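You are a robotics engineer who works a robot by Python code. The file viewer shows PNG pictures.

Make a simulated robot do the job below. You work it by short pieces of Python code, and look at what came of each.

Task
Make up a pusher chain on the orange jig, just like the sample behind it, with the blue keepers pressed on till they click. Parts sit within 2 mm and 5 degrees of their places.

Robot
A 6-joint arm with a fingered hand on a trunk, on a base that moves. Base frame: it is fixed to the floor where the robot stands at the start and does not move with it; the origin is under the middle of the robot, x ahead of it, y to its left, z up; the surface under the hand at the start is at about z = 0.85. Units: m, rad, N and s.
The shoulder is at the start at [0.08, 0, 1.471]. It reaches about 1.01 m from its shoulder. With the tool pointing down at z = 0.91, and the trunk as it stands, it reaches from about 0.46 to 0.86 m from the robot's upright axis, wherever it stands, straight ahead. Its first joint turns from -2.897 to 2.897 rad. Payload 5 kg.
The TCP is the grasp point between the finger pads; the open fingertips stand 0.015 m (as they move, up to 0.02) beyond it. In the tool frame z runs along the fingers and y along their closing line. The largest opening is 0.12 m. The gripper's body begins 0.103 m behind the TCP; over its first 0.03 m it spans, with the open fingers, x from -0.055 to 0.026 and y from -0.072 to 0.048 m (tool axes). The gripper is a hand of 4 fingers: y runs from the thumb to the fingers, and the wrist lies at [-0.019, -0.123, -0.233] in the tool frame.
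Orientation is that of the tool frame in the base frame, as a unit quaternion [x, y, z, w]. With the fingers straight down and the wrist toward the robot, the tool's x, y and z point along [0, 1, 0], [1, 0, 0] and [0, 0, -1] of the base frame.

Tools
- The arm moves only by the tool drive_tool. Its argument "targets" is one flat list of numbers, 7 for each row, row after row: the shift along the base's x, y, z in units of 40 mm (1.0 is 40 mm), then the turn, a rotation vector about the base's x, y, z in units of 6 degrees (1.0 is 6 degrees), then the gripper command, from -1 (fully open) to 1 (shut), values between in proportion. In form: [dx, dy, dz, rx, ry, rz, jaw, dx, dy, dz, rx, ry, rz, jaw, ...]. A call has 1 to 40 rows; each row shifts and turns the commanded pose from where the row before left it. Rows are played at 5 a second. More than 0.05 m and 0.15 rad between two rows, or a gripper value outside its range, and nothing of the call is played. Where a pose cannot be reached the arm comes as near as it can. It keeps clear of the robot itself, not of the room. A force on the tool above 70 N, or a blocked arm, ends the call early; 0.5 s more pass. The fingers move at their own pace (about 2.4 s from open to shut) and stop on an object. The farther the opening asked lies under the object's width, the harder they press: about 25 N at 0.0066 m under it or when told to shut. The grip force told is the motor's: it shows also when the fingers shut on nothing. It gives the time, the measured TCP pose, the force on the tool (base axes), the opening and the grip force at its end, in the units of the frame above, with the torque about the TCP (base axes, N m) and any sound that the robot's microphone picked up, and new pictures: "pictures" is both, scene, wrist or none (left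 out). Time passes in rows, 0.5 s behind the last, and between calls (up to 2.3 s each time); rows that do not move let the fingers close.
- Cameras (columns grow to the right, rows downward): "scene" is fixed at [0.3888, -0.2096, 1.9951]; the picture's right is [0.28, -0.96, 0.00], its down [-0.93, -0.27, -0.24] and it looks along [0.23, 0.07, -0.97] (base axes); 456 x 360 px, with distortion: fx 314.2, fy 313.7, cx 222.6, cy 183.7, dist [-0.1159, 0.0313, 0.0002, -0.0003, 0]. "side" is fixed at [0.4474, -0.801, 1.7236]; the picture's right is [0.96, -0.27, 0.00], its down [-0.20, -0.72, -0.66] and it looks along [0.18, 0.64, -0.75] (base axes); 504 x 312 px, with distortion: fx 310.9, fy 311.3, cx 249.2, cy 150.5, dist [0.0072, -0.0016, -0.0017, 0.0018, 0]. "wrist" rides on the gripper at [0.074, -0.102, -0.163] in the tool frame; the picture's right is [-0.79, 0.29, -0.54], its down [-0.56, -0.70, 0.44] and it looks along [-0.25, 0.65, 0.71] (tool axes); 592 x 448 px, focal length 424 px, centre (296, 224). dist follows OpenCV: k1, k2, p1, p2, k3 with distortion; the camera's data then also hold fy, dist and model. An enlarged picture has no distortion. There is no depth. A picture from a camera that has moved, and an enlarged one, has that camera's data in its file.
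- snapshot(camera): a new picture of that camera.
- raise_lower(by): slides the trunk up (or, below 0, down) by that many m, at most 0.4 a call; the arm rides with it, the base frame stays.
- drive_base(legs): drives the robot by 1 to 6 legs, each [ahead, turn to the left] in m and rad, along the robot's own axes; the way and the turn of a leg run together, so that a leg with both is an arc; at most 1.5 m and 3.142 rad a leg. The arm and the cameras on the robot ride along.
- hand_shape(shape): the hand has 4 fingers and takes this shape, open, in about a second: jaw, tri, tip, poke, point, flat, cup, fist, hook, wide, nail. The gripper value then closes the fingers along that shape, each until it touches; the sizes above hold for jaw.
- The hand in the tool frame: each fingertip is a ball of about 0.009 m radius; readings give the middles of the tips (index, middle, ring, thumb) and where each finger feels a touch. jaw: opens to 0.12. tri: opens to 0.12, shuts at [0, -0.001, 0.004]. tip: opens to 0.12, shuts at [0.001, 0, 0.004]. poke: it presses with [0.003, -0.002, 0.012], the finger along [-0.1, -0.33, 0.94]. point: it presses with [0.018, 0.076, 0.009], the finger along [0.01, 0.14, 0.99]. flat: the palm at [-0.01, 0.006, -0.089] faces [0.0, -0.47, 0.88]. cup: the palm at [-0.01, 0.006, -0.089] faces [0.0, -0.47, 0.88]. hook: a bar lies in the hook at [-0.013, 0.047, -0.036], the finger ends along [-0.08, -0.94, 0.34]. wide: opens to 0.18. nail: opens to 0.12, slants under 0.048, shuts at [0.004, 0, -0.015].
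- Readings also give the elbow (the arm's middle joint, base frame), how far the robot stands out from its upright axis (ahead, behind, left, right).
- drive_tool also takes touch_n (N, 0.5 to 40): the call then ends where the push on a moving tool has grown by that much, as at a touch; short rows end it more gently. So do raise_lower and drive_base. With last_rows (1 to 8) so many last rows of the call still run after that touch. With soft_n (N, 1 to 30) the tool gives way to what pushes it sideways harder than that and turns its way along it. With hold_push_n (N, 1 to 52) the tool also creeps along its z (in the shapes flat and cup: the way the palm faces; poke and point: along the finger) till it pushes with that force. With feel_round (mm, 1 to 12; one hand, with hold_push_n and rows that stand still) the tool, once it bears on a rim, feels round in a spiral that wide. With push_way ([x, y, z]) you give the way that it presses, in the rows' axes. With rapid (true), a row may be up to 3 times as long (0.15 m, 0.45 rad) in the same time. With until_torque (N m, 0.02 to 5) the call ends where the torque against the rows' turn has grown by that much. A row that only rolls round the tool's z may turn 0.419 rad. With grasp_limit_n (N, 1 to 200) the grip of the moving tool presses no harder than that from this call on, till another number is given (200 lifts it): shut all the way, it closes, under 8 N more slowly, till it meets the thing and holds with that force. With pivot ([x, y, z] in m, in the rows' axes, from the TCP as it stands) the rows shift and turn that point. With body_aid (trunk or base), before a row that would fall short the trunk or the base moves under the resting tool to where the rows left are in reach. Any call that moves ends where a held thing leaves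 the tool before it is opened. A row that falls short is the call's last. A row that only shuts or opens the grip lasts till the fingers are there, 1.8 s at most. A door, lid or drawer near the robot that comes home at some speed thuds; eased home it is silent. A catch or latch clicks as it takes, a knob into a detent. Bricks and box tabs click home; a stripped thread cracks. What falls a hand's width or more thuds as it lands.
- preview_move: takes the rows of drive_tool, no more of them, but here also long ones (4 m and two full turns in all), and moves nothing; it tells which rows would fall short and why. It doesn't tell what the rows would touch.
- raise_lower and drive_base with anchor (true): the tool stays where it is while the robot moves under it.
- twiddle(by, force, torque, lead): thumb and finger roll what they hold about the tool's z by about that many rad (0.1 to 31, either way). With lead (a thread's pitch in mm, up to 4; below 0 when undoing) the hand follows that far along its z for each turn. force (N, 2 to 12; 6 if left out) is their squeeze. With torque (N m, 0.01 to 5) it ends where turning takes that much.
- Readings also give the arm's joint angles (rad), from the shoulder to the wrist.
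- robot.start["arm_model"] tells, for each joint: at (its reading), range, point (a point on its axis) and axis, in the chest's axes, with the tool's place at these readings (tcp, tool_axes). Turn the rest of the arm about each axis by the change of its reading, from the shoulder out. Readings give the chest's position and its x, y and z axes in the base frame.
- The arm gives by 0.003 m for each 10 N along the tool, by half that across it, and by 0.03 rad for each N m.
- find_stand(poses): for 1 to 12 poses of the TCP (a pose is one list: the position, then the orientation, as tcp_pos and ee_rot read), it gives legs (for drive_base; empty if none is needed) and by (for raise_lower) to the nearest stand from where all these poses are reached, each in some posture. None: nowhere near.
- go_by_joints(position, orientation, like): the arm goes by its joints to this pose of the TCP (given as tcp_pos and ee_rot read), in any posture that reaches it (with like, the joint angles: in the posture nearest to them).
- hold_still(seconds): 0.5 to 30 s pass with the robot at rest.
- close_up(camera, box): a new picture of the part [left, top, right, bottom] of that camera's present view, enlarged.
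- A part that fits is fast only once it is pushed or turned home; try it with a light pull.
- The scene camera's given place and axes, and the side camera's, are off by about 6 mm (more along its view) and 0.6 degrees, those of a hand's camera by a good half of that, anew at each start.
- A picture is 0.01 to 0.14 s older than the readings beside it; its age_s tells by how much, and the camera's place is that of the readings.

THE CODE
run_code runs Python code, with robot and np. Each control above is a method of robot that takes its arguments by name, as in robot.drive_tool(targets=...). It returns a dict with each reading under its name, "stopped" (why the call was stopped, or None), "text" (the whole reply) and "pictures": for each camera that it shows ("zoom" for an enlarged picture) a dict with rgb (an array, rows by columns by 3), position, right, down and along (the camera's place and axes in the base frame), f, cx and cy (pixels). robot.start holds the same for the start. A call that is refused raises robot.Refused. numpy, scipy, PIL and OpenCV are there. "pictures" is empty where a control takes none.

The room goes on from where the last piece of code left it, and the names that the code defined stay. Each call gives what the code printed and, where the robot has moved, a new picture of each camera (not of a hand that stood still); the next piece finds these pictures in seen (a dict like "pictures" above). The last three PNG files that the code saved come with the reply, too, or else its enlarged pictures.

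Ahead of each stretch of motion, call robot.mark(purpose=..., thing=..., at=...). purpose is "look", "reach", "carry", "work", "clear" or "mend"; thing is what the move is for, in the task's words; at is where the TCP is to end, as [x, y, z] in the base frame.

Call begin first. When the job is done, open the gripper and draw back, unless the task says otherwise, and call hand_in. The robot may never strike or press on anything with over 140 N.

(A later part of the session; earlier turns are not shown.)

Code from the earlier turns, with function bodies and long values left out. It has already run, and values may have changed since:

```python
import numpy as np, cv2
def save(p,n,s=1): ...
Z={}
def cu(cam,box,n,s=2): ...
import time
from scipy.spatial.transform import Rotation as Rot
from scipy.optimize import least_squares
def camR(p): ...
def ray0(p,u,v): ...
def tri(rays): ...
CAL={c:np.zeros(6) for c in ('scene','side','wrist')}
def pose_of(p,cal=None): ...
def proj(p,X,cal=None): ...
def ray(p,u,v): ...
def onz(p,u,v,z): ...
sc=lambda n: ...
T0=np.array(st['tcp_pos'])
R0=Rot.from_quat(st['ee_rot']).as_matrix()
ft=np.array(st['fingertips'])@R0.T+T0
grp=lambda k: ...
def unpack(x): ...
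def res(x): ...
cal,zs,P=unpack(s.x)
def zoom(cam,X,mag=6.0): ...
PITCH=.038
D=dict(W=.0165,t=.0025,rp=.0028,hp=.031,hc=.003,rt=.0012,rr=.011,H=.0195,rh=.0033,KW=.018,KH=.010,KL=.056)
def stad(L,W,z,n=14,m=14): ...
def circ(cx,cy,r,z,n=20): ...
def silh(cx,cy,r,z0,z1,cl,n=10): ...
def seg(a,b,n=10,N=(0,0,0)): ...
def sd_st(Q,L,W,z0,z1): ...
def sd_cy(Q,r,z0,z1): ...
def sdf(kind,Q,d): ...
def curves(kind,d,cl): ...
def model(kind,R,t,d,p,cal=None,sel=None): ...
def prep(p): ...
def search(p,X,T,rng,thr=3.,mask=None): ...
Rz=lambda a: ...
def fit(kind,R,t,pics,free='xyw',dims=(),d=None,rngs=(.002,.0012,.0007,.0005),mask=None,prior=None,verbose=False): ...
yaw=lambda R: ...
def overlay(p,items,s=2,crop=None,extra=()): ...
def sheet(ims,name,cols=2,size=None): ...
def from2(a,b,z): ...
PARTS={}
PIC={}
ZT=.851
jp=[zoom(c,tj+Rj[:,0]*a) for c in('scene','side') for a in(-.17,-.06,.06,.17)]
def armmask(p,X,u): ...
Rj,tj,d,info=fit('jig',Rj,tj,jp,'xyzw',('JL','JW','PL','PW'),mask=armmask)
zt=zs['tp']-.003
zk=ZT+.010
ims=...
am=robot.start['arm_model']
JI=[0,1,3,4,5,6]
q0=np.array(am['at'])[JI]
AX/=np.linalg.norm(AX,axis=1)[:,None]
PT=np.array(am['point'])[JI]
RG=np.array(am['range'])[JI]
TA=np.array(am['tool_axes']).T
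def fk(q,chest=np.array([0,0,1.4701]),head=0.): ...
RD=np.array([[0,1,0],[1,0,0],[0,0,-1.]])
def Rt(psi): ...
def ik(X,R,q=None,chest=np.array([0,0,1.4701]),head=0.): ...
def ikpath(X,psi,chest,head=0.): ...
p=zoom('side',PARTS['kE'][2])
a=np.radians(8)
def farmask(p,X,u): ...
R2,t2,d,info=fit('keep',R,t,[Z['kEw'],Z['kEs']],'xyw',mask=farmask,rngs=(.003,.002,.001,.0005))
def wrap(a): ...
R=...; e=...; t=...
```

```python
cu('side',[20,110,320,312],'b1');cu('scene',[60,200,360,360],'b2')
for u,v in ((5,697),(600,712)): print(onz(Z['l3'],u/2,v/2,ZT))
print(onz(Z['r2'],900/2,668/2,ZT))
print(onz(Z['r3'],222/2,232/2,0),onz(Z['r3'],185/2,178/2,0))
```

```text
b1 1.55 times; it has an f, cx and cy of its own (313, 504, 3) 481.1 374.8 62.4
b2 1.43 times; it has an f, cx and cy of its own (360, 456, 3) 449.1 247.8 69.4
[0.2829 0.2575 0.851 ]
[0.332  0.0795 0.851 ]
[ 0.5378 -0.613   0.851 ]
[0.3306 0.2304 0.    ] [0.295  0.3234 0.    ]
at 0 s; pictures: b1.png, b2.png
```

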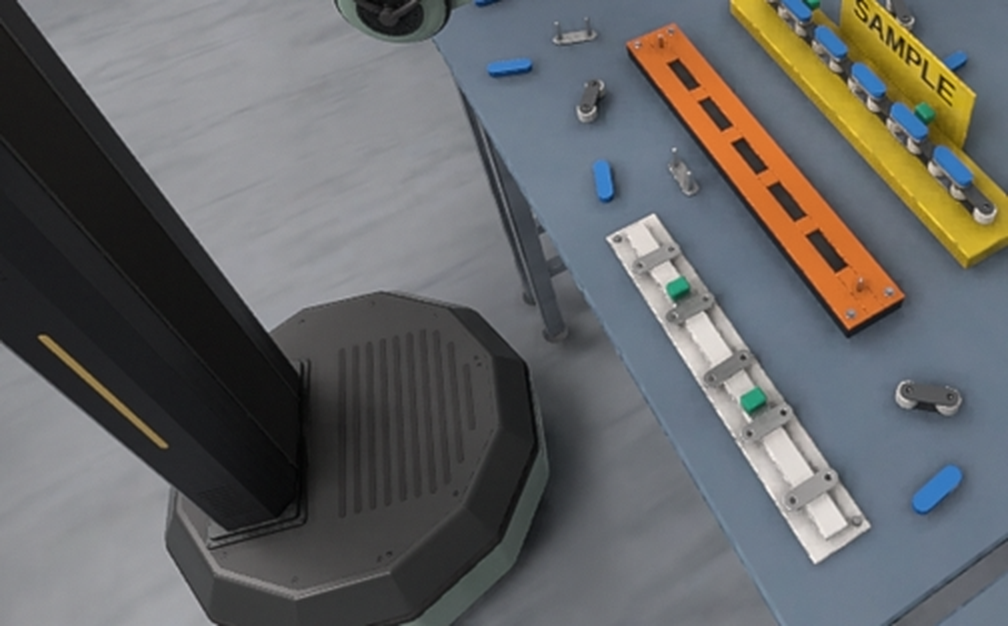

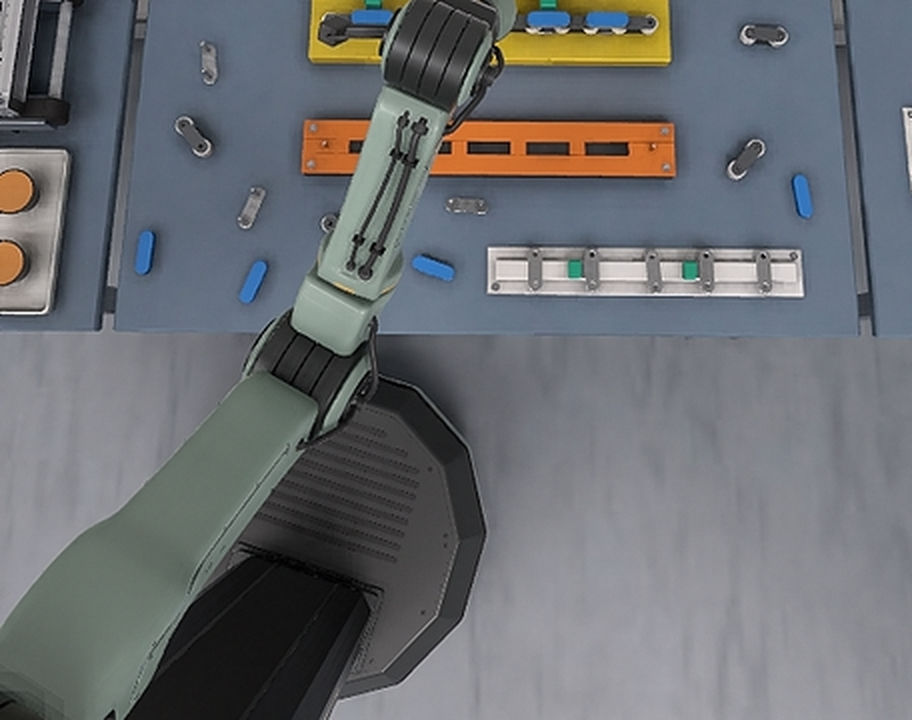

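```python
WT=TA.T@(PT[4]-np.array(am['tcp']));A6=TA.T@AX[5]
L1=np.linalg.norm(PT[2]-PT[1]);L2=np.linalg.norm(PT[4]-PT[2]);print(WT,A6,L1,L2,PT[2]-PT[1],np.cross(PT[4]-PT[2],AX[3]))
def quick(X,R,base,h):
    """margin (rad) of elbow/wrist, elbow height"""
    S=np.array([base[0]+.08*np.cos(base[2]),base[1]+.08*np.sin(base[2]),h]);W=X+R@WT;v=W-S;dd=np.linalg.norm(v)
    if dd>=L1+L2: return -(dd-L1-L2)*10-.01,0
    el=np.pi-np.arccos((L1**2+L2**2-dd**2)/(2*L1*L2));hz=np.r_[v[:2],0]/np.linalg.norm(v[:2])
    a=np.arctan2(v[2],np.linalg.norm(v[:2]))-np.arccos((L1**2+dd**2-L2**2)/(2*L1*dd))
    E=S+L1*(np.cos(a)*hz+np.array([0,0,np.sin(a)]));f=(W-E)/L2
    q5=np.arccos(f@(R@A6))
    return min(el-.25,2.5-el,2.0-q5),E[2]
print(quick(T0,R0,(0,0,0),1.47))
need={'pD':[6],'pE':[79,-101],'rC':[39],'rD':[-3],'rE':[11],'rF':[64,-116],'kD':[-67,113],'kE':[90,-90],'t1':[-74],'t2':[106],'t3':[-69],'t4':[106],'t5':[-74],'pA':[-77],'pB':[-4],'pC':[25],'rA':[-32],'rB':[-24],'kA':[104,-76],'kB':[85,-95],'kC':[-2]}
def check(base,h,verbose=False):
    ok=[]
    for k,ps in need.items():
        m=max(min(min((lambda a:a[0] if a[1]>.97 else -1)(quick(PARTS[k][2]+[0,0,dz],Rt(p),base,h)) for dz in((.015,.14) if k in('rD','kE','rC') else (.015,.08))),9) for p in ps)
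        if m>.04: ok.append(k)
    j=[min(quick(tj+Rj[:,0]*a+[0,0,dz],Rt(p),base,h)[0] for dz in (.015,.07))>.04 for a in(-.19,.19) for p in(16,)]+[min(quick(tj+Rj[:,0]*a+[0,0,dz],Rt(-74),base,h)[0] for dz in (.015,.07))>.04 for a in(-.152,-.076,.152)]
    return ok,j
out=[]
for x in np.arange(0,.26,.025):
  for y in np.arange(-.3,.01,.025):
    if np.hypot(x-.33,y-.23)<.395: continue
    for hd in np.radians([-60,-30,0,20]):
      for h in (1.54,1.47,1.40,1.35):
        ok,j=check((x,y,hd),h)
        if all(j[:2]): out.append((len(ok),round(x,3),round(y,3),round(np.degrees(hd)),h,[k for k in need if k not in ok],[int(a) for a in j[2:]]))
out.sort(key=lambda a:-a[0])
for o in out[:25]: print(o)
print([o for o in out if not set(o[5])&{'pD','pE','rC','rD','rE','rF','kD','kE'}][:12])
```

```text
[-0.0194 -0.123  -0.2329] [-0.0001  0.6018  0.7986] 0.40888404224180724 0.34206272816546385 [ 0.2436 -0.0498 -0.3246] [-0.0077 -0.038  -0.    ]
(np.float64(0.3970507157707157), np.float64(1.145183393697361))
(18, np.float64(0.175), np.float64(-0.15), 20, 1.47, ['kE', 't2', 't4'], [0, 0, 1])
(18, np.float64(0.2), np.float64(-0.15), 20, 1.47, ['kE', 't2', 't4'], [0, 0, 1])
(18, np.float64(0.225), np.float64(-0.2), 20, 1.47, ['t2', 't4', 'pA'], [0, 0, 1])
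(18, np.float64(0.225), np.float64(-0.175), 0, 1.47, ['t2', 't4', 'pA'], [0, 0, 1])
(18, np.float64(0.225), np.float64(-0.175), 20, 1.47, ['t2', 't4', 'pA'], [0, 0, 1])
(18, np.float64(0.25), np.float64(-0.2), 20, 1.47, ['t2', 't4', 'pA'], [0, 0, 1])
(17, np.float64(0.125), np.float64(-0.15), 20, 1.4, ['kE', 't2', 't4', 'pA'], [0, 0, 1])
(17, np.float64(0.125), np.float64(-0.125), 0, 1.4, ['kE', 't2', 't4', 'pA'], [0, 0, 1])
(17, np.float64(0.15), np.float64(-0.125), 20, 1.47, ['rE', 'kE', 't2', 't4'], [0, 1, 1])
(17, np.float64(0.2), np.float64(-0.175), 20, 1.47, ['kE', 't2', 't4', 'pA'], [0, 0, 1])
(17, np.float64(0.2), np.float64(-0.15), 0, 1.47, ['kE', 't2', 't4', 'pA'], [0, 0, 1])
(17, np.float64(0.225), np.float64(-0.225), 20, 1.47, ['pD', 't2', 't4', 'pA'], [0, 0, 1])
(17, np.float64(0.225), np.float64(-0.2), 0, 1.47, ['pD', 't2', 't4', 'pA'], [0, 0, 1])
(17, np.float64(0.225), np.float64(-0.175), 20, 1.54, ['pD', 'kE', 't2', 't4'], [0, 1, 1])
(17, np.float64(0.25), np.float64(-0.225), 20, 1.47, ['t2', 't4', 'pA', 'rB'], [0, 0, 1])
(17, np.float64(0.25), np.float64(-0.2), 0, 1.47, ['t2', 't4', 'pA', 'rB'], [0, 0, 1])
(17, np.float64(0.25), np.float64(-0.2), 20, 1.54, ['pD', 'kE', 't2', 't4'], [0, 0, 1])
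(17, np.float64(0.25), np.float64(-0.175), 0, 1.54, ['pD', 'kE', 't2', 't4'], [0, 0, 1])
(17, np.float64(0.25), np.float64(-0.175), 20, 1.54, ['pD', 'kE', 't2', 't4'], [0, 1, 1])
(17, np.float64(0.25), np.float64(-0.175), 20, 1.47, ['t2', 't4', 'pA', 'rA'], [0, 0, 1])
(16, np.float64(0.075), np.float64(-0.075), 20, 1.4, ['rC', 'rE', 'kE', 't2', 't4'], [0, 1, 1])
(16, np.float64(0.1), np.float64(-0.1), 20, 1.4, ['rE', 'kE', 't2', 't4', 'pA'], [0, 0, 1])
(16, np.float64(0.125), np.float64(-0.125), 20, 1.4, ['rE', 'kE', 't2', 't4', 'pA'], [0, 0, 1])
(16, np.float64(0.15), np.float64(-0.175), 20, 1.47, ['pD', 'rC', 'kE', 't2', 't4'], [0, 0, 1])
(16, np.float64(0.15), np.float64(-0.175), 20, 1.4, ['kE', 't2', 't4', 'pA', 'rA'], [0, 0, 1])
[(18, np.float64(0.225), np.float64(-0.2), 20, 1.47, ['t2', 't4', 'pA'], [0, 0, 1]), (18, np.float64(0.225), np.float64(-0.175), 0, 1.47, ['t2', 't4', 'pA'], [0, 0, 1]), (18, np.float64(0.225), np.float64(-0.175), 20, 1.47, ['t2', 't4', 'pA'], [0, 0, 1]), (18, np.float64(0.25), np.float64(-0.2), 20, 1.47, ['t2', 't4', 'pA'], [0, 0, 1]), (17, np.float64(0.25), np.float64(-0.225), 20, 1.47, ['t2', 't4', 'pA', 'rB'], [0, 0, 1]), (17, np.float64(0.25), np.float64(-0.2), 0, 1.47, ['t2', 't4', 'pA', 'rB'], [0, 0, 1]), (17, np.float64(0.25), np.float64(-0.175), 20, 1.47, ['t2', 't4', 'pA', 'rA'], [0, 0, 1]), (16, np.float64(0.2), np.float64(-0.15), 20, 1.4, ['t2', 't4', 'pA', 'rA', 'kC'], [0, 0, 1]), (16, np.float64(0.25), np.float64(-0.175), 0, 1.47, ['t2', 't4', 'pA', 'rA', 'rB'], [0, 0, 1]), (15, np.float64(0.2), np.float64(-0.175), 20, 1.4, ['t2', 't4', 'pA', 'rA', 'rB', 'kC'], [0, 0, 1]), (15, np.float64(0.2), np.float64(-0.15), 0, 1.4, ['t2', 't4', 'pA', 'rA', 'rB', 'kC'], [0, 0, 1]), (15, np.float64(0.225), np.float64(-0.175), 20, 1.4, ['t2',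 't4', 'pA', 'rA', 'rB', 'kC'], [0, 0, 1])]
at 0 s; pictures: none, as the robot has not moved
```

```python
LAST=robot.start;LOG=[]
def keep(r,show=True):
    global LAST
    LAST=r;LOG.append({k:v for k,v in r.items() if k!='pictures'})
    if show:
        X,R=cur();tilt=np.degrees(Rot.from_matrix(R@Rt(psi_of(R)).T).as_rotvec())
        extra=[l for l in r['text'].split('\n') if not l.split(':')[0] in ('clock','tcp_pos','ee_rot','contact_force','moment','grip_width','gripper_force','shape','fingertips','joint angles','elbow','trunk travel left (down, up)','robot x, y, heading','stands out','chest position','chest axes')]
        print('t=%.1f'%r['clock'],X,'psi %.2f'%psi_of(R),'tilt',np.round(tilt[:2],2),'F',r['contact_force'],'M',r['moment'],'w',r['grip_width'],'gf',r['gripper_force'],'stop:',r['stopped'],extra)
    return r
def cur(): return np.array(LAST['tcp_pos']),Rot.from_quat(LAST['ee_rot']).as_matrix()
def psi_of(R): return np.degrees(np.arctan2(R[1,1],R[0,1]))
def tips():
    X,R=cur();return np.array(LAST['fingertips'])@R.T+X
gcmd=lambda w:float(np.clip(1-2*w/.12,-1,1))
GW=.12
def sstep(x): x=np.clip(x,0,1);return x*x*(3-2*x)
def plan(way,R1=None,w=None,v=.2,acc=.35,blend=.04,rot=(0,1),wat=0.,vend=None,via=None,X0=None,R0=None,wmax=.13):
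    """rows through the way points with rounded corners; the turn is spread over the share 'rot' of the way"""
    Xc,Rc=cur();X0=Xc if X0 is None else X0;R0=Rc if R0 is None else R0
    pts=[X0]+[np.array(a,float) for a in way];Dn=[pts[0]]
    for i in range(1,len(pts)-1):
        a,b,c=pts[i-1:i+2];la,lc=np.linalg.norm(a-b),np.linalg.norm(c-b)
        p0=b+(a-b)/la*min(blend,la*(.5 if i>1 else .7));p2=b+(c-b)/lc*min(blend,lc*(.5 if i<len(pts)-2 else .7))
        Dn+=[(1-s)**2*p0+2*s*(1-s)*b+s*s*p2 for s in np.linspace(0,1,16)]
    Dn=np.array(Dn+[pts[-1]]);S=np.r_[0,np.cumsum(np.linalg.norm(np.diff(Dn,axis=0),axis=1))];Ltot=max(S[-1],1e-6)
    rv=np.zeros(3) if R1 is None else Rot.from_matrix(R1@R0.T).as_rotvec()
    if via is not None and rv[2]*via<0 and np.linalg.norm(rv)>2: rv=rv*(1-2*np.pi/np.linalg.norm(rv))
    u=np.linspace(0,1,801);fr=sstep((u-rot[0])/(rot[1]-rot[0]))*.5+.5*np.clip((u-rot[0])/(rot[1]-rot[0]),0,1)
    du=Ltot/800;s=u*Ltot
    vl=np.minimum(v,np.minimum(np.sqrt(2*acc*s+1e-5),np.sqrt(2*acc*(Ltot-s)+1e-5)))
    vl=np.minimum(vl,wmax*5*du/np.maximum(np.gradient(fr)*np.linalg.norm(rv),1e-9))
    if vend: vl=np.minimum(vl,np.sqrt(vend[1]**2+2*acc*np.maximum(Ltot-s-vend[0],0)))
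    T=np.r_[0,np.cumsum(du/(.5*(vl[1:]+vl[:-1])))];n=max(1,int(np.ceil(T[-1]/.2)))
    uu=np.interp(np.linspace(0,T[-1],n+1),T,u)
    Pp=np.array([np.interp(uu*Ltot,S,Dn[:,i]) for i in range(3)]).T;ff=np.interp(uu,u,fr)
    rows=[np.r_[(Pp[i+1]-Pp[i])/.04,rv*(ff[i+1]-ff[i])/np.radians(6),gcmd(w if (w is not None and uu[i+1]>=wat) else GW)] for i in range(n)]
    return np.array(rows)
def run(rows,show=True,**kw):
    global GW
    rows=np.array(rows,float)
    for i in range(0,len(rows),40):
        r=robot.drive_tool(targets=[float(a) for a in rows[i:i+40].ravel()],**kw);keep(r,show)
        GW=(1-rows[i:i+40][-1,6])*.06
        if r['stopped']: break
    return r
def go(way,R1=None,w=None,kw={},**k):
    rows=plan(way,R1,w,**k)
    return run(rows,**kw)
def prev(rows):
    r=robot.preview_move(targets=[float(a) for a in np.array(rows)[:40].ravel()]);print(len(rows),'rows;',r['text'][:400])
def mark(p,t,at): robot.mark(purpose=p,thing=t,at=[float(a) for a in at])
Q=[tj+Rj[:,0]*a*2*PITCH for a in range(-2,3)]
kind,R,t=PARTS['pA'];tgt=t+[0,0,.065]
mark('reach','pin link',t+[0,0,.024])
keep(robot.hand_shape(shape='tip'));print(LAST['fingertips'])
rows=plan([tgt+[0,0,.06],tgt],Rt(yaw(R)),.062,rot=(0,.85));prev(rows)
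run(rows);print(LAST['text'])
p=zoom('side',t+[0,0,.04],4);save(p,'a.png',2)
```

```text
t=0.9 [ 0.7094 -0.083   1.1245] psi 0.00 tilt [0. 0.] F [0.1, 0.1, 0.7] M [0.01, -0.01, 0.03] w 0.1159 gf 0.1 stop: None []
[[0.0001, 0.0638, 0.0052], [-0.012, -0.0045, -0.0495], [-0.0334, -0.0074, -0.0633], [-0.0001, -0.0699, 0.0018]]
14 rows; every row is in reach
fingertips at the last pose, as now bent (base frame): [[0.574, -0.182, 0.912], [0.547, -0.118, 0.967], [0.526, -0.119, 0.98], [0.545, -0.051, 0.915]]
t=4.2 [ 0.5603 -0.1188  0.9156] psi -77.37 tilt [-0.09 -0.24] F [-0.1, -0.3, -0.7] M [0.0, -0.02, 0.0] w 0.0628 gf 0.1 stop: None ["joints allow a turn about the tool's z of: [0.524, -2.967]"]
clock: 4.2
tcp_pos: [0.5603, -0.1188, 0.9156]
ee_rot: [0.994, 0.11, 0.002, 0.001]
contact_force: [-0.1, -0.3, -0.7]
moment: [0.0, -0.02, 0.0]
grip_width: 0.0628
gripper_force: 0.1
shape: tip
fingertips: [[0.0004, 0.0397, 0.0045], [-0.0118, -0.0046, -0.055], [-0.0333, -0.0079, -0.0656], [0.0003, -0.0416, 0.0036]]
joint angles: [0.007, 0.15, 0.0, 1.754, -0.634, -1.7, 1.194]
elbow: [0.1806, 0.0001, 1.0761]
joints allow a turn about the tool's z of: [0.524, -2.967]
trunk travel left (down, up): [-0.75, 0.09]
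robot x, y, heading: [0.0043, 0.0006, 0.004]
stands out: [0.623, 0.296, 0.338, 0.338]
chest position: [-0.0004, -0.0007, 1.4701]
chest axes: [[1.0, 0.0, 0.0], [0.0, 1.0, 0.0], [0.0, 0.0, 1.0]]
at 4 s; pictures: scene, wrist, side, a.png
```

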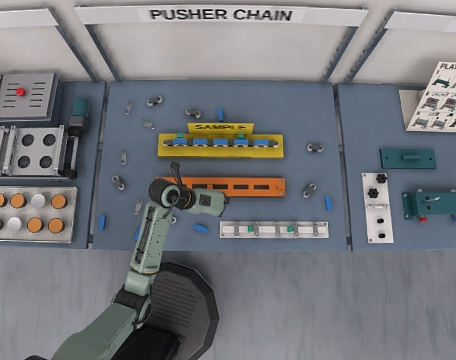

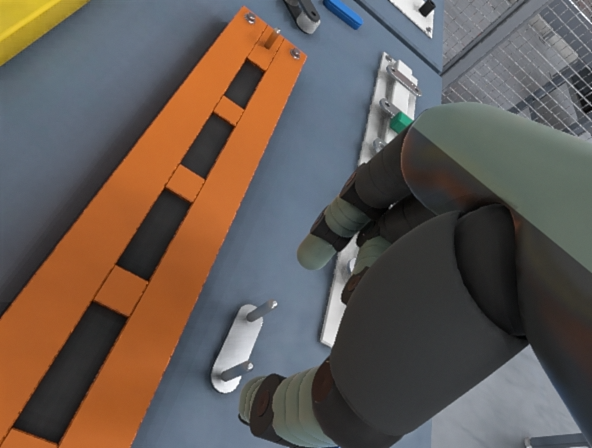

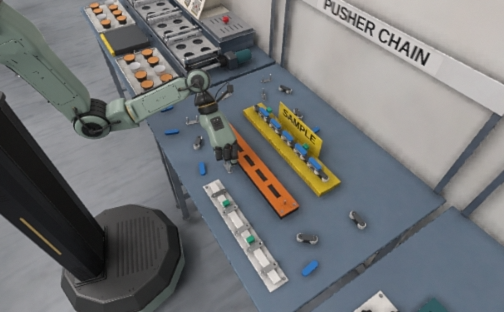

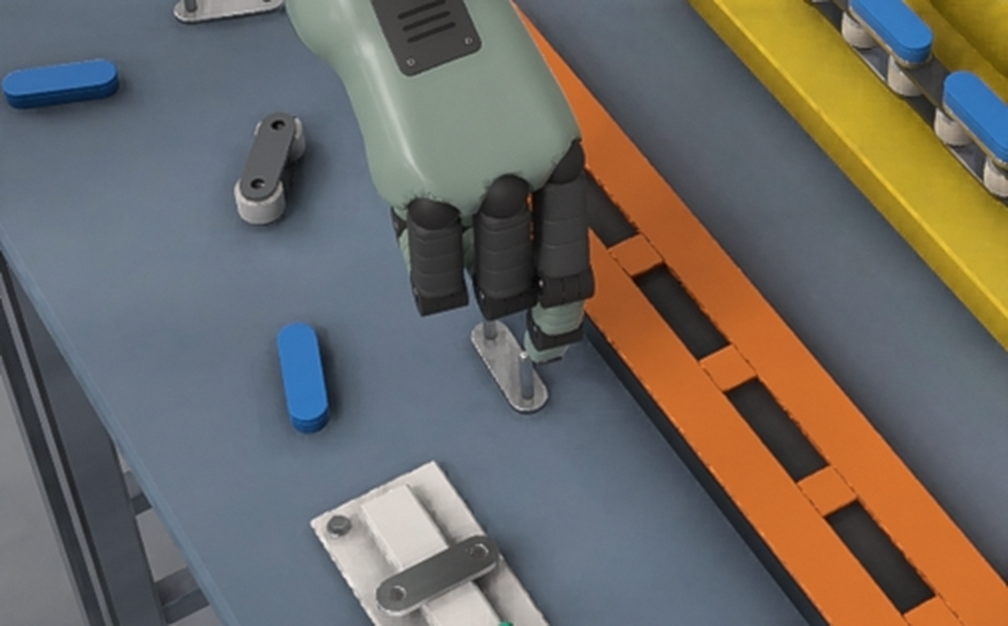

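```python
for nm,pp,rr in (('start',robot.start['pictures']['wrist'],robot.start),('now',seen['wrist'],LAST)):
    R=Rot.from_quat(rr['ee_rot']).as_matrix();print(nm,R.T@(pp['position']-np.array(rr['tcp_pos'])),Rot.from_matrix(R.T@camR(pp)).as_rotvec())
from matplotlib.path import Path as MP
```

```text
start [ 0.0733 -0.1024 -0.1641] [-0.6082  0.8381  2.4529]
now [ 0.0723 -0.1015 -0.1637] [-0.6079  0.8401  2.4539]
Traceback (most recent call last):
  File "code19", line 4, in <module>
    from matplotlib.path import Path as MP
ModuleNotFoundError: No module named 'matplotlib'
at 4 s; pictures: none, as the robot has not moved
```

```python
from scipy.sparse import lil_matrix
HM=np.zeros((448,592),np.uint8)
cv2.fillPoly(HM,[np.array([(405,105),(450,95),(592,130),(592,448),(300,448),(300,372),(326,352),(335,290),(345,245),(322,205),(370,155)],np.int32)],1)
def segdist(u,a,b):
    ab=b-a;s=np.clip(((u-a)@ab)/(ab@ab+1e-9),0,1);return np.linalg.norm(u-a-s[:,None]*ab,axis=1)
def handmask(p,X,u):
    """True where the hand does not hide X (hand as it stood when the picture was taken)"""
    if 'hand' not in p: return np.ones(len(X),bool)
    T,R,f=p['hand'];o,_=pose_of(p);ok=np.ones(len(X),bool)
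    if p['cam']=='wrist':
        uf=np.c_[(u[:,0]-p['cx'])/p['f']*424.4+296,(u[:,1]-p['cy'])/p['f']*424.4+224].astype(int)
        ok&=HM[np.clip(uf[:,1],0,447),np.clip(uf[:,0],0,591)]==0
    caps=[(f[0],f[0]+[0.002,.016,-.022],.0098),(f[0]+[0.002,.016,-.022],np.array([.012,.045,-.06]),.013),(f[3],f[3]+[0,-.012,-.022],.0098),(f[3]+[0,-.012,-.022],np.array([0,-.05,-.07]),.014)]
    if p['cam']!='wrist':
        caps+=[(np.array([x,.04,-.055]),np.array([x,.01,-.11]),.016) for x in(.012,-.012,-.036)]+[(np.array([-.015,-.01,-.11]),WT,.048),(f[1],np.array([-.012,.035,-.05]),.012),(f[2],np.array([-.036,.035,-.05]),.012)]
    Xl=(X-T)@R;ol=(o-T)@R;v=ol-Xl;v/=np.linalg.norm(v,axis=1)[:,None]
    S=(Xl[:,None]+v[:,None]*np.r_[np.arange(0,.06,.002),np.arange(.06,.14 if p['cam']=='wrist' else .4,.008)][None,:,None])
    for a,b,r in caps: ok&=segdist(S.reshape(-1,3),a,b).reshape(S.shape[:2]).min(1)>r
    return ok
ST=[]
def shot(cam,X,mag=6.):
    p=zoom(cam,X,mag);p['hand']=(*cur(),np.array(LAST['fingertips']));p['clock']=LAST['clock'];return p
PARTS['jig']=['jig',Rj,tj]
EDG=[] # (picture, part key, local points, image points, normals, weights)
def harvest(k,p,mask=handmask,free='xyzw',rngs=(.003,.002,.001,.0006,.0004),minn=15):
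    kind,R,t=PARTS[k]
    R,t,d,info=fit(kind,R,t,[p],free,mask=mask,rngs=rngs)
    _,sel,e,n,ok,w=info['ob'][0];X=model(kind,R,t,d,p,sel=sel)[0]
    r=((proj(p,X)-e)*n).sum(1)*w;ok=ok&(abs(r)<2.5)
    if ok.sum()>=minn: EDG.append(dict(p=p,k=k,L=((X-t)@R)[ok],e=e[ok],n=n[ok],w=w))
    return R,t,info
# fixed cameras: the jig is now free of the arm at its right end; use the start pictures and the parts
for p in jp: harvest('jig',p,armmask,'xy',(.001,.0006,.0005))
for k in PIC:
    if PARTS[k][0] in('rol','top','dog','pin'):
        for p in (PIC[k][1:] if k=='rB' else PIC[k][:1] if k in('rC','rD') else PIC[k][:2]): harvest(k,p,None,'xy',(.001,.0006,.0005))
Z['w1']['clock']=0.;harvest('rD',Z['w1'],None,'xy',(.001,.0006,.0004))
ims=[]
for k,X,mg in [('pA',PARTS['pA'][2]+[0,0,.012],4),('jig',Q[1],2.2),('jig',Q[2],2.8),('jig',(Q[3]+Q[4])/2,3),('jig',Q[4]+Rj[:,0]*.04,4.5)]:
    p=shot('wrist',X,mg);R,t,info=harvest(k,p,free='xyw' if k!='jig' else 'xy');print(k,t-PARTS[k][2],info['n'],info['inl'])
    ims.append(overlay(p,[(PARTS[k][0],R,t)],1.2))
sheet(ims[:4],'o.png',2)
```

```text
pA [-0.0007 -0.0035  0.    ] [75] 0.8076923076923077
jig [ 0.0005 -0.0021  0.    ] [95] 0.6907216494845361
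jig [ 0.0006 -0.0022  0.    ] [106] 0.6388888888888888
jig [ 0.0008 -0.0027  0.    ] [166] 0.8392857142857143
jig [ 0.0008 -0.003   0.    ] [113] 0.8695652173913043
at 4 s; pictures: o.png
```

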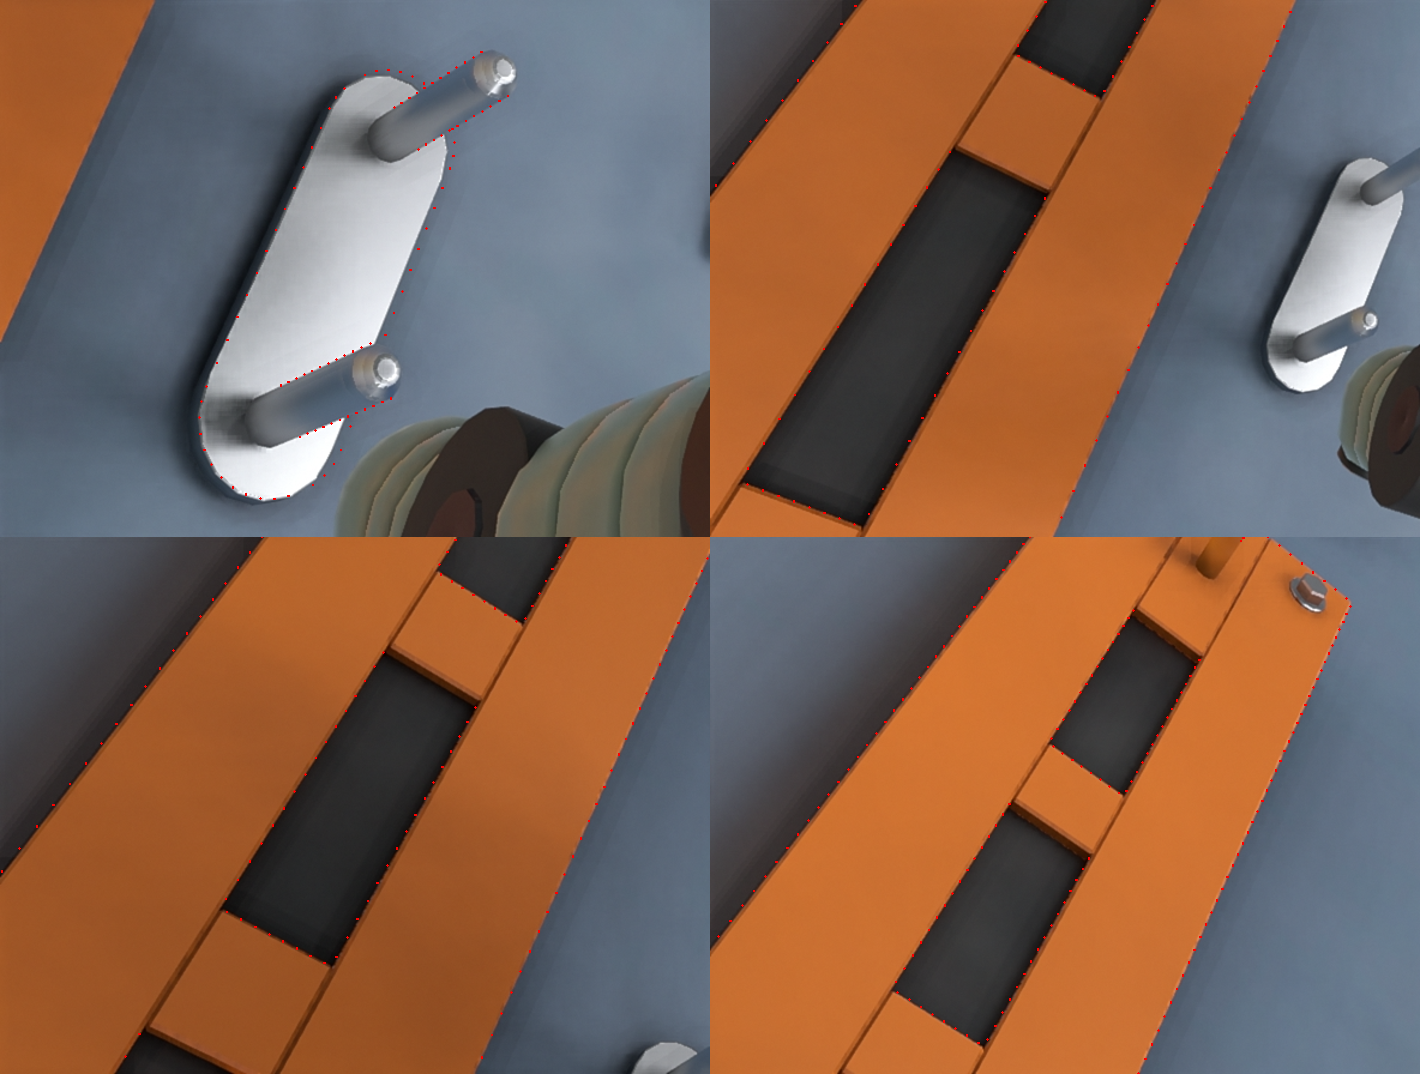

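```python
_curves0=curves
def curves(kind,d,cl):
    if kind=='pin':
        h=PITCH/2;C=[(*stad(PITCH+d['W']-.0003,d['W']-.0003,d['t']),'all')]
        for s in (h,-h): C+=[(*silh(s,0,d['rp'],.006,d['hp']-d['hc']-.001,cl,12),'all')]
        return C
    return _curves0(kind,d,cl)
EDG=[e for e in EDG if not (PARTS[e['k']][0]=='pin')]
WP=[e['p'] for e in EDG if e['p']['cam']=='wrist' and e['k']=='jig'];EDG=[e for e in EDG if not(e['p']['cam']=='wrist' and e['k']=='jig')]
for k in PIC:
    if PARTS[k][0]=='pin':
        PARTS[k][1:]=fit('pin',*PARTS[k][1:],PIC[k],'xyw')[:2]
        for p in PIC[k]: harvest(k,p,None,'xy',(.001,.0006,.0005))
pw=shot('wrist',PARTS['pA'][2]+[0,0,.012],4)
R,t,info=harvest('pA',pw,free='xyzw');print(t-PARTS['pA'][2],info['inl'])
ims=[overlay(pw,[('pin',R,t)],1.2)]
for p in WP: R,t,info=harvest('jig',p,free='xyzw');print(t-PARTS['jig'][2],info['inl'])
BALL=[]
def ballfit(p,c,back,rb=.009,half=-.05):
    """outline of a fingertip ball round c; 'back' points up the finger"""
    o,_=pose_of(p);c0=c.copy()
    for rg in (.003,.0015,.0007):
        v=(o-c)/np.linalg.norm(o-c);a=back-v*(back@v);a/=np.linalg.norm(a);b=np.cross(v,a)
        th=np.radians(np.linspace(105,255,30));N=np.outer(np.cos(th),a)+np.outer(np.sin(th),b)
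        ppm=p['f']/np.linalg.norm(o-c);X=c+rb*N;e,n,ok,g=search(p,X,np.cross(N,v),max(rg*ppm,1.5))
        f=lambda x:(((proj(p,c+x[0]*a+x[1]*b+rb*N)-e)*n).sum(1))[ok]/ppm/.0002
        s=least_squares(f,np.zeros(2),loss='cauchy',x_scale=.001);c=c+s.x[0]*a+s.x[1]*b
    return c,c+rb*N,np.mean(abs(s.fun)<1.5)
Xc,Rc=cur();tp=tips()
for cam in('wrist','side'):
    p=shot(cam,tp[0],5);c,X,q=ballfit(p,tp[0],Rc@[0,.5,-.85]);print(cam,Rc.T@(c-tp[0]),q)
    ims.append(overlay(p,[],1.2,extra=[c]+list(X[::2])));Z['ball'+cam]=(p,c,tp[0])
X0b=ft[0]
c,X,q=ballfit(Z['x3'],ft[1],R0@[0,.2,-1]);print(R0.T@(c-ft[1]),q);ims.append(overlay(Z['x3'],[],1.2,extra=[c]+list(X[::2])))
sheet(ims,'o.png',2)
```

```text
[ 0.0001 -0.0017  0.0005] 0.7821782178217822
[ 0.0005 -0.0021 -0.0001] 0.696969696969697
[ 0.0005 -0.0025 -0.0006] 0.7027027027027027
[ 0.0007 -0.0033 -0.0004] 0.8294117647058824
[ 0.001  -0.004  -0.0006] 0.7863247863247863
wrist [-0.0006  0.0012 -0.0013] 0.9666666666666667
side [ 0.0005 -0.0011 -0.001 ] 0.7
[-0.0003  0.0006 -0.0008] 1.0
at 4 s; pictures: o.png
```

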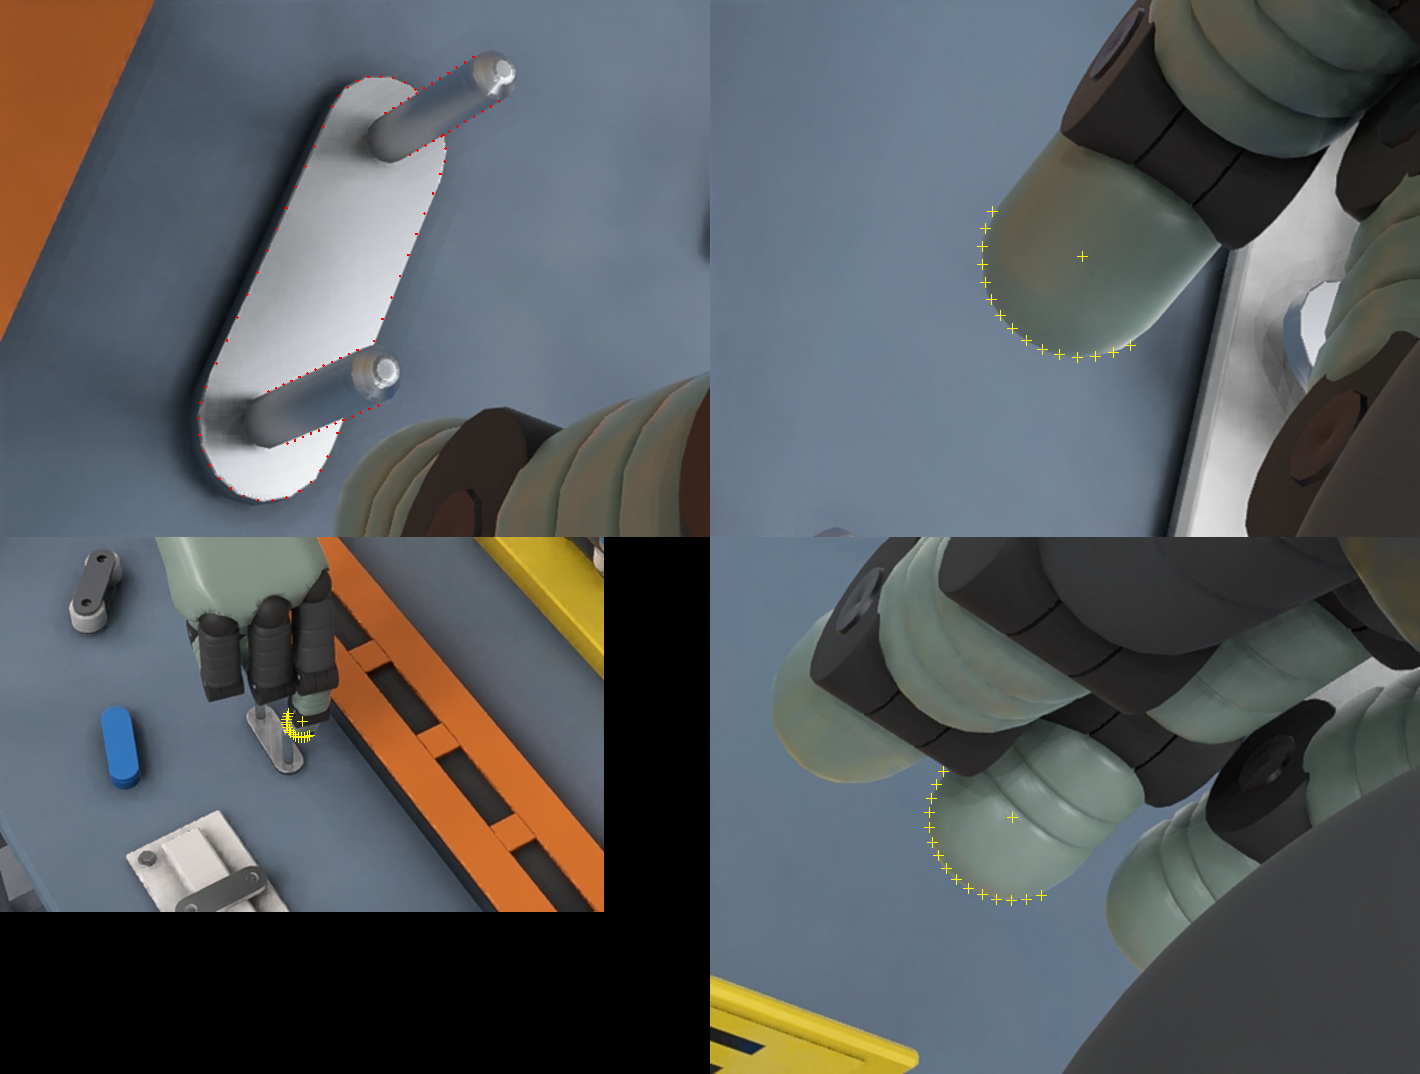

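```python
Mt=np.array([.0735,-.102,-.1635]);Rm=Rot.from_rotvec([-0.608,0.8391,2.4534]).as_matrix()
STN={}
for n,p in Z.items():
    if isinstance(p,dict) and p.get('cam')=='wrist': p['hand']=(T0,R0,np.array(robot.start['fingertips']));p['clock']=0.
rv2m=lambda v:cv2.Rodrigues(np.asarray(v,float))[0]
def hand_of(p,cal=None):
    X,R,_=p['hand'];s=(cal or {}).get('stn',STN).get(p['clock'])
    return (X,R) if s is None else (X+s[:3],rv2m(s[3:])@R)
def pose_of(p,cal=None):
    c=(cal or CAL)[p['cam']]
    if p['cam']=='wrist':
        if 'hand' in p: X,R=hand_of(p,cal)
        else: X,R=cur()
        return X+R@(Mt+Rm@c[:3]),R@Rm@rv2m(c[3:])
    if '_R' not in p: p['_R']=camR(p)
    R=p['_R']
    return np.array(p['position'])+R@c[:3],R@rv2m(c[3:])
BALL=[]
def addball(p,i,back=None,sig=.0004):
    X,R=hand_of(p);f=p['hand'][2][i];back=np.array([0,.5,-.85]) if back is None and i==0 else np.array([0,-.5,-.85]) if back is None else back
    c,Xs,q=ballfit(p,X+R@f,R@back)
    if q>.6: BALL.append((p,f,proj(p,c),sig*p['f']/np.linalg.norm(pose_of(p)[0]-c)))
    return R.T@(c-X)-f,q
print(addball(Z['ballwrist'][0],0),addball(Z['ballside'][0],0,sig=.001),addball(Z['x3'],1,np.array([0,.2,-1])),addball(Z['x3'],0))
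for n in('v1',): Z[n]['hand']=Z['x3']['hand'];Z[n]['clock']=0.
print(addball(Z['v1'],3,sig=.001),addball(Z['v1'],2,np.array([0,.2,-1]),sig=.001))
ZR=.8642
zgrp=lambda k:'jig' if k=='jig' else 'rail' if PARTS[k][0] in('top','dog') else 'tab'
HOME={k:[v[0],v[1].copy(),v[2].copy()] for k,v in PARTS.items()}   # poses at which the stored edges were seen
ZOBS=[]
def bundle(verbose=True):
    global ZT,ZR,Rj,tj,Q
    ks=sorted({e['k'] for e in EDG});cl=sorted({e['p']['clock'] for e in EDG if e['p']['cam']=='wrist'}|{b[0]['clock'] for b in BALL})
    def un(x):
        cal={c:x[6*i:6*i+6] for i,c in enumerate(('scene','side','wrist'))};z=dict(zip(('tab','rail','jig'),x[18:21]))
        cal['stn']={c:x[21+6*i:27+6*i] for i,c in enumerate(cl)};o=21+6*len(cl)
        return cal,z,{k:(Rz(x[o+3*i+2]),np.r_[x[o+3*i:o+3*i+2],z[zgrp(k)]]) for i,k in enumerate(ks)}
    def rs(x):
        cal,z,PP=un(x);r=[]
        for e in EDG:
            R,t=PP[e['k']];a=((proj(e['p'],e['L']@R.T+t,cal)-e['e'])*e['n']).sum(1)*e['w']
            r.append(np.sign(a)*np.sqrt(np.log1p(a*a/2.25)*2.25)*min(1,np.sqrt(15/len(a))))
        for p,f,u,s in BALL:
            X,R=hand_of(p,cal);r.append((proj(p,X+R@f,cal)-u)/s)
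        for c,s in (('scene',1),('side',1),('wrist',.55)): r+=[cal[c][:3]/(np.array([.004,.004,.007])*s),cal[c][3:]/(.007*s)]
        for c in cl: r+=[cal['stn'][c][:3]/.0005,cal['stn'][c][3:]/.0012]
        for g,v,s in ZOBS: r.append([(z[g]-v)/s])
        return np.concatenate(r)
    x0=np.concatenate([CAL['scene'],CAL['side'],CAL['wrist'],[ZT,ZR,tj[2]]]+[STN.get(c,np.zeros(6)) for c in cl]+[np.r_[HOME[k][2][:2],np.radians(yaw(HOME[k][1]))] for k in ks])
    s=least_squares(rs,x0,x_scale=.001,max_nfev=12,diff_step=None)
    cal,z,PP=un(s.x);STN.update(cal.pop('stn'));CAL.update(cal);ZT,ZR=z['tab'],z['rail']
    for k in ks:
        if np.linalg.norm(PARTS[k][2]-HOME[k][2])<.004: PARTS[k][1:]=PP[k][0].copy(),PP[k][1].copy()
        HOME[k][1:]=PP[k]
    Rj,tj=PP['jig'];Q=[tj+Rj[:,0]*a*2*PITCH for a in range(-2,3)]
    sd=np.sqrt(np.diag(np.linalg.inv(s.jac.T@s.jac)))
    if verbose:
        print('cost',round(2*s.cost,1),CAL,z,'sd z',sd[18:21]);print({c:np.round(STN[c]*1e3,1) for c in cl});print('jig',tj,yaw(Rj),sd[21+6*len(cl)+3*ks.index('jig'):][:3])
t_=time.time();bundle();print(time.time()-t_)
for p in WP+[pw]:
    k='pA' if p is pw else 'jig';R,t,d,info=fit(*PARTS[k],[p],'xy',mask=handmask);print(t-PARTS[k][2],info['inl'])
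print(PARTS['pA'][2],yaw(PARTS['pA'][1]))
```

```text
(array([ 0.0004,  0.001 , -0.0006]), np.float64(0.9333333333333333)) (array([ 0.0005, -0.0011, -0.001 ]), np.float64(0.7)) (array([ 0.0001,  0.0007, -0.0006]), np.float64(0.9333333333333333)) (array([ 0.0002,  0.0008, -0.0007]), np.float64(1.0))
(array([ 0.    , -0.0003,  0.0001]), np.float64(0.7307692307692307)) (array([ 0.0006,  0.0008, -0.0012]), np.float64(0.8666666666666667))
cost 434.1 {'scene': array([-0.0037,  0.0039, -0.004 ,  0.0003,  0.0008, -0.0136]), 'side': array([ 0.0011, -0.0001,  0.007 , -0.0011,  0.0009,  0.003 ]), 'wrist': array([-0.0019, -0.0003,  0.0029, -0.0012,  0.0008, -0.004 ])} {'tab': np.float64(0.8498527164932443), 'rail': np.float64(0.8628492559034937), 'jig': np.float64(0.8717861086476965)} sd z [0.0006 0.0006 0.0006]
{0.0: array([ 0.3, -0.3,  0.1, -0.2, -0.7, -0.3]), 4.2: array([-0.2,  0.3, -0. ,  0.5,  0.3,  0.4])}
jig [ 0.6369 -0.1255  0.8718] -73.51506099756357 [0.0004 0.0005 0.0022]
7.020469427108765
[-0. -0.  0.] 0.7010309278350515
[ 0.0001 -0.0003  0.    ] 0.8333333333333334
[ 0.0002 -0.0004  0.    ] 0.9880952380952381
[ 0.0001 -0.0004  0.    ] 0.6666666666666666
[-0.      0.0002  0.    ] 0.696969696969697
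[ 0.5596 -0.1193  0.8499] -77.3819947535583
at 4 s; pictures: none, as the robot has not moved
```

```python
kind,R,t=PARTS['pA'];Rg=Rt(yaw(R));G=t+[0,0,.024]-Rg@[.0004,-.0008,0]
go([G+[0,0,.015],G],Rg,.058,v=.1)
run([[0,0,0,0,0,0,1]],grasp_limit_n=6);print(LAST['fingertips'])
p=shot('wrist',t+[0,0,.012],3);p2=shot('side',t+[0,0,.012])
sheet([overlay(p,[PARTS['pA']],1.4),overlay(p2,[PARTS['pA']],2)],'o.png',2)
```

```text
t=5.3 [ 0.5582 -0.121   0.8746] psi -77.37 tilt [-0.16  0.44] F [0.2, 0.9, -0.2] M [0.01, 0.0, -0.02] w 0.0564 gf 0.1 stop: None ["joints allow a turn about the tool's z of: [0.698, -3.316]"]
t=6.8 [ 0.5585 -0.1211  0.8745] psi -77.37 tilt [-0.16  0.44] F [-0.3, -0.4, 0.0] M [0.04, -0.01, -0.02] w 0.0406 gf 5.8 stop: None ['mean force: [-0.01, 0.28, -0.02]', 'touch: [[0.0012, 0.0221, 0.0051], -, -, [0.0012, -0.0223, 0.0034]]', "joints allow a turn about the tool's z of: [0.698, -3.316]"]
[[0.0004, 0.0295, 0.0054], [-0.0105, -0.0048, -0.061], [-0.0329, -0.008, -0.0706], [0.0003, -0.0296, 0.0034]]
at 7 s; pictures: scene, wrist, side
```

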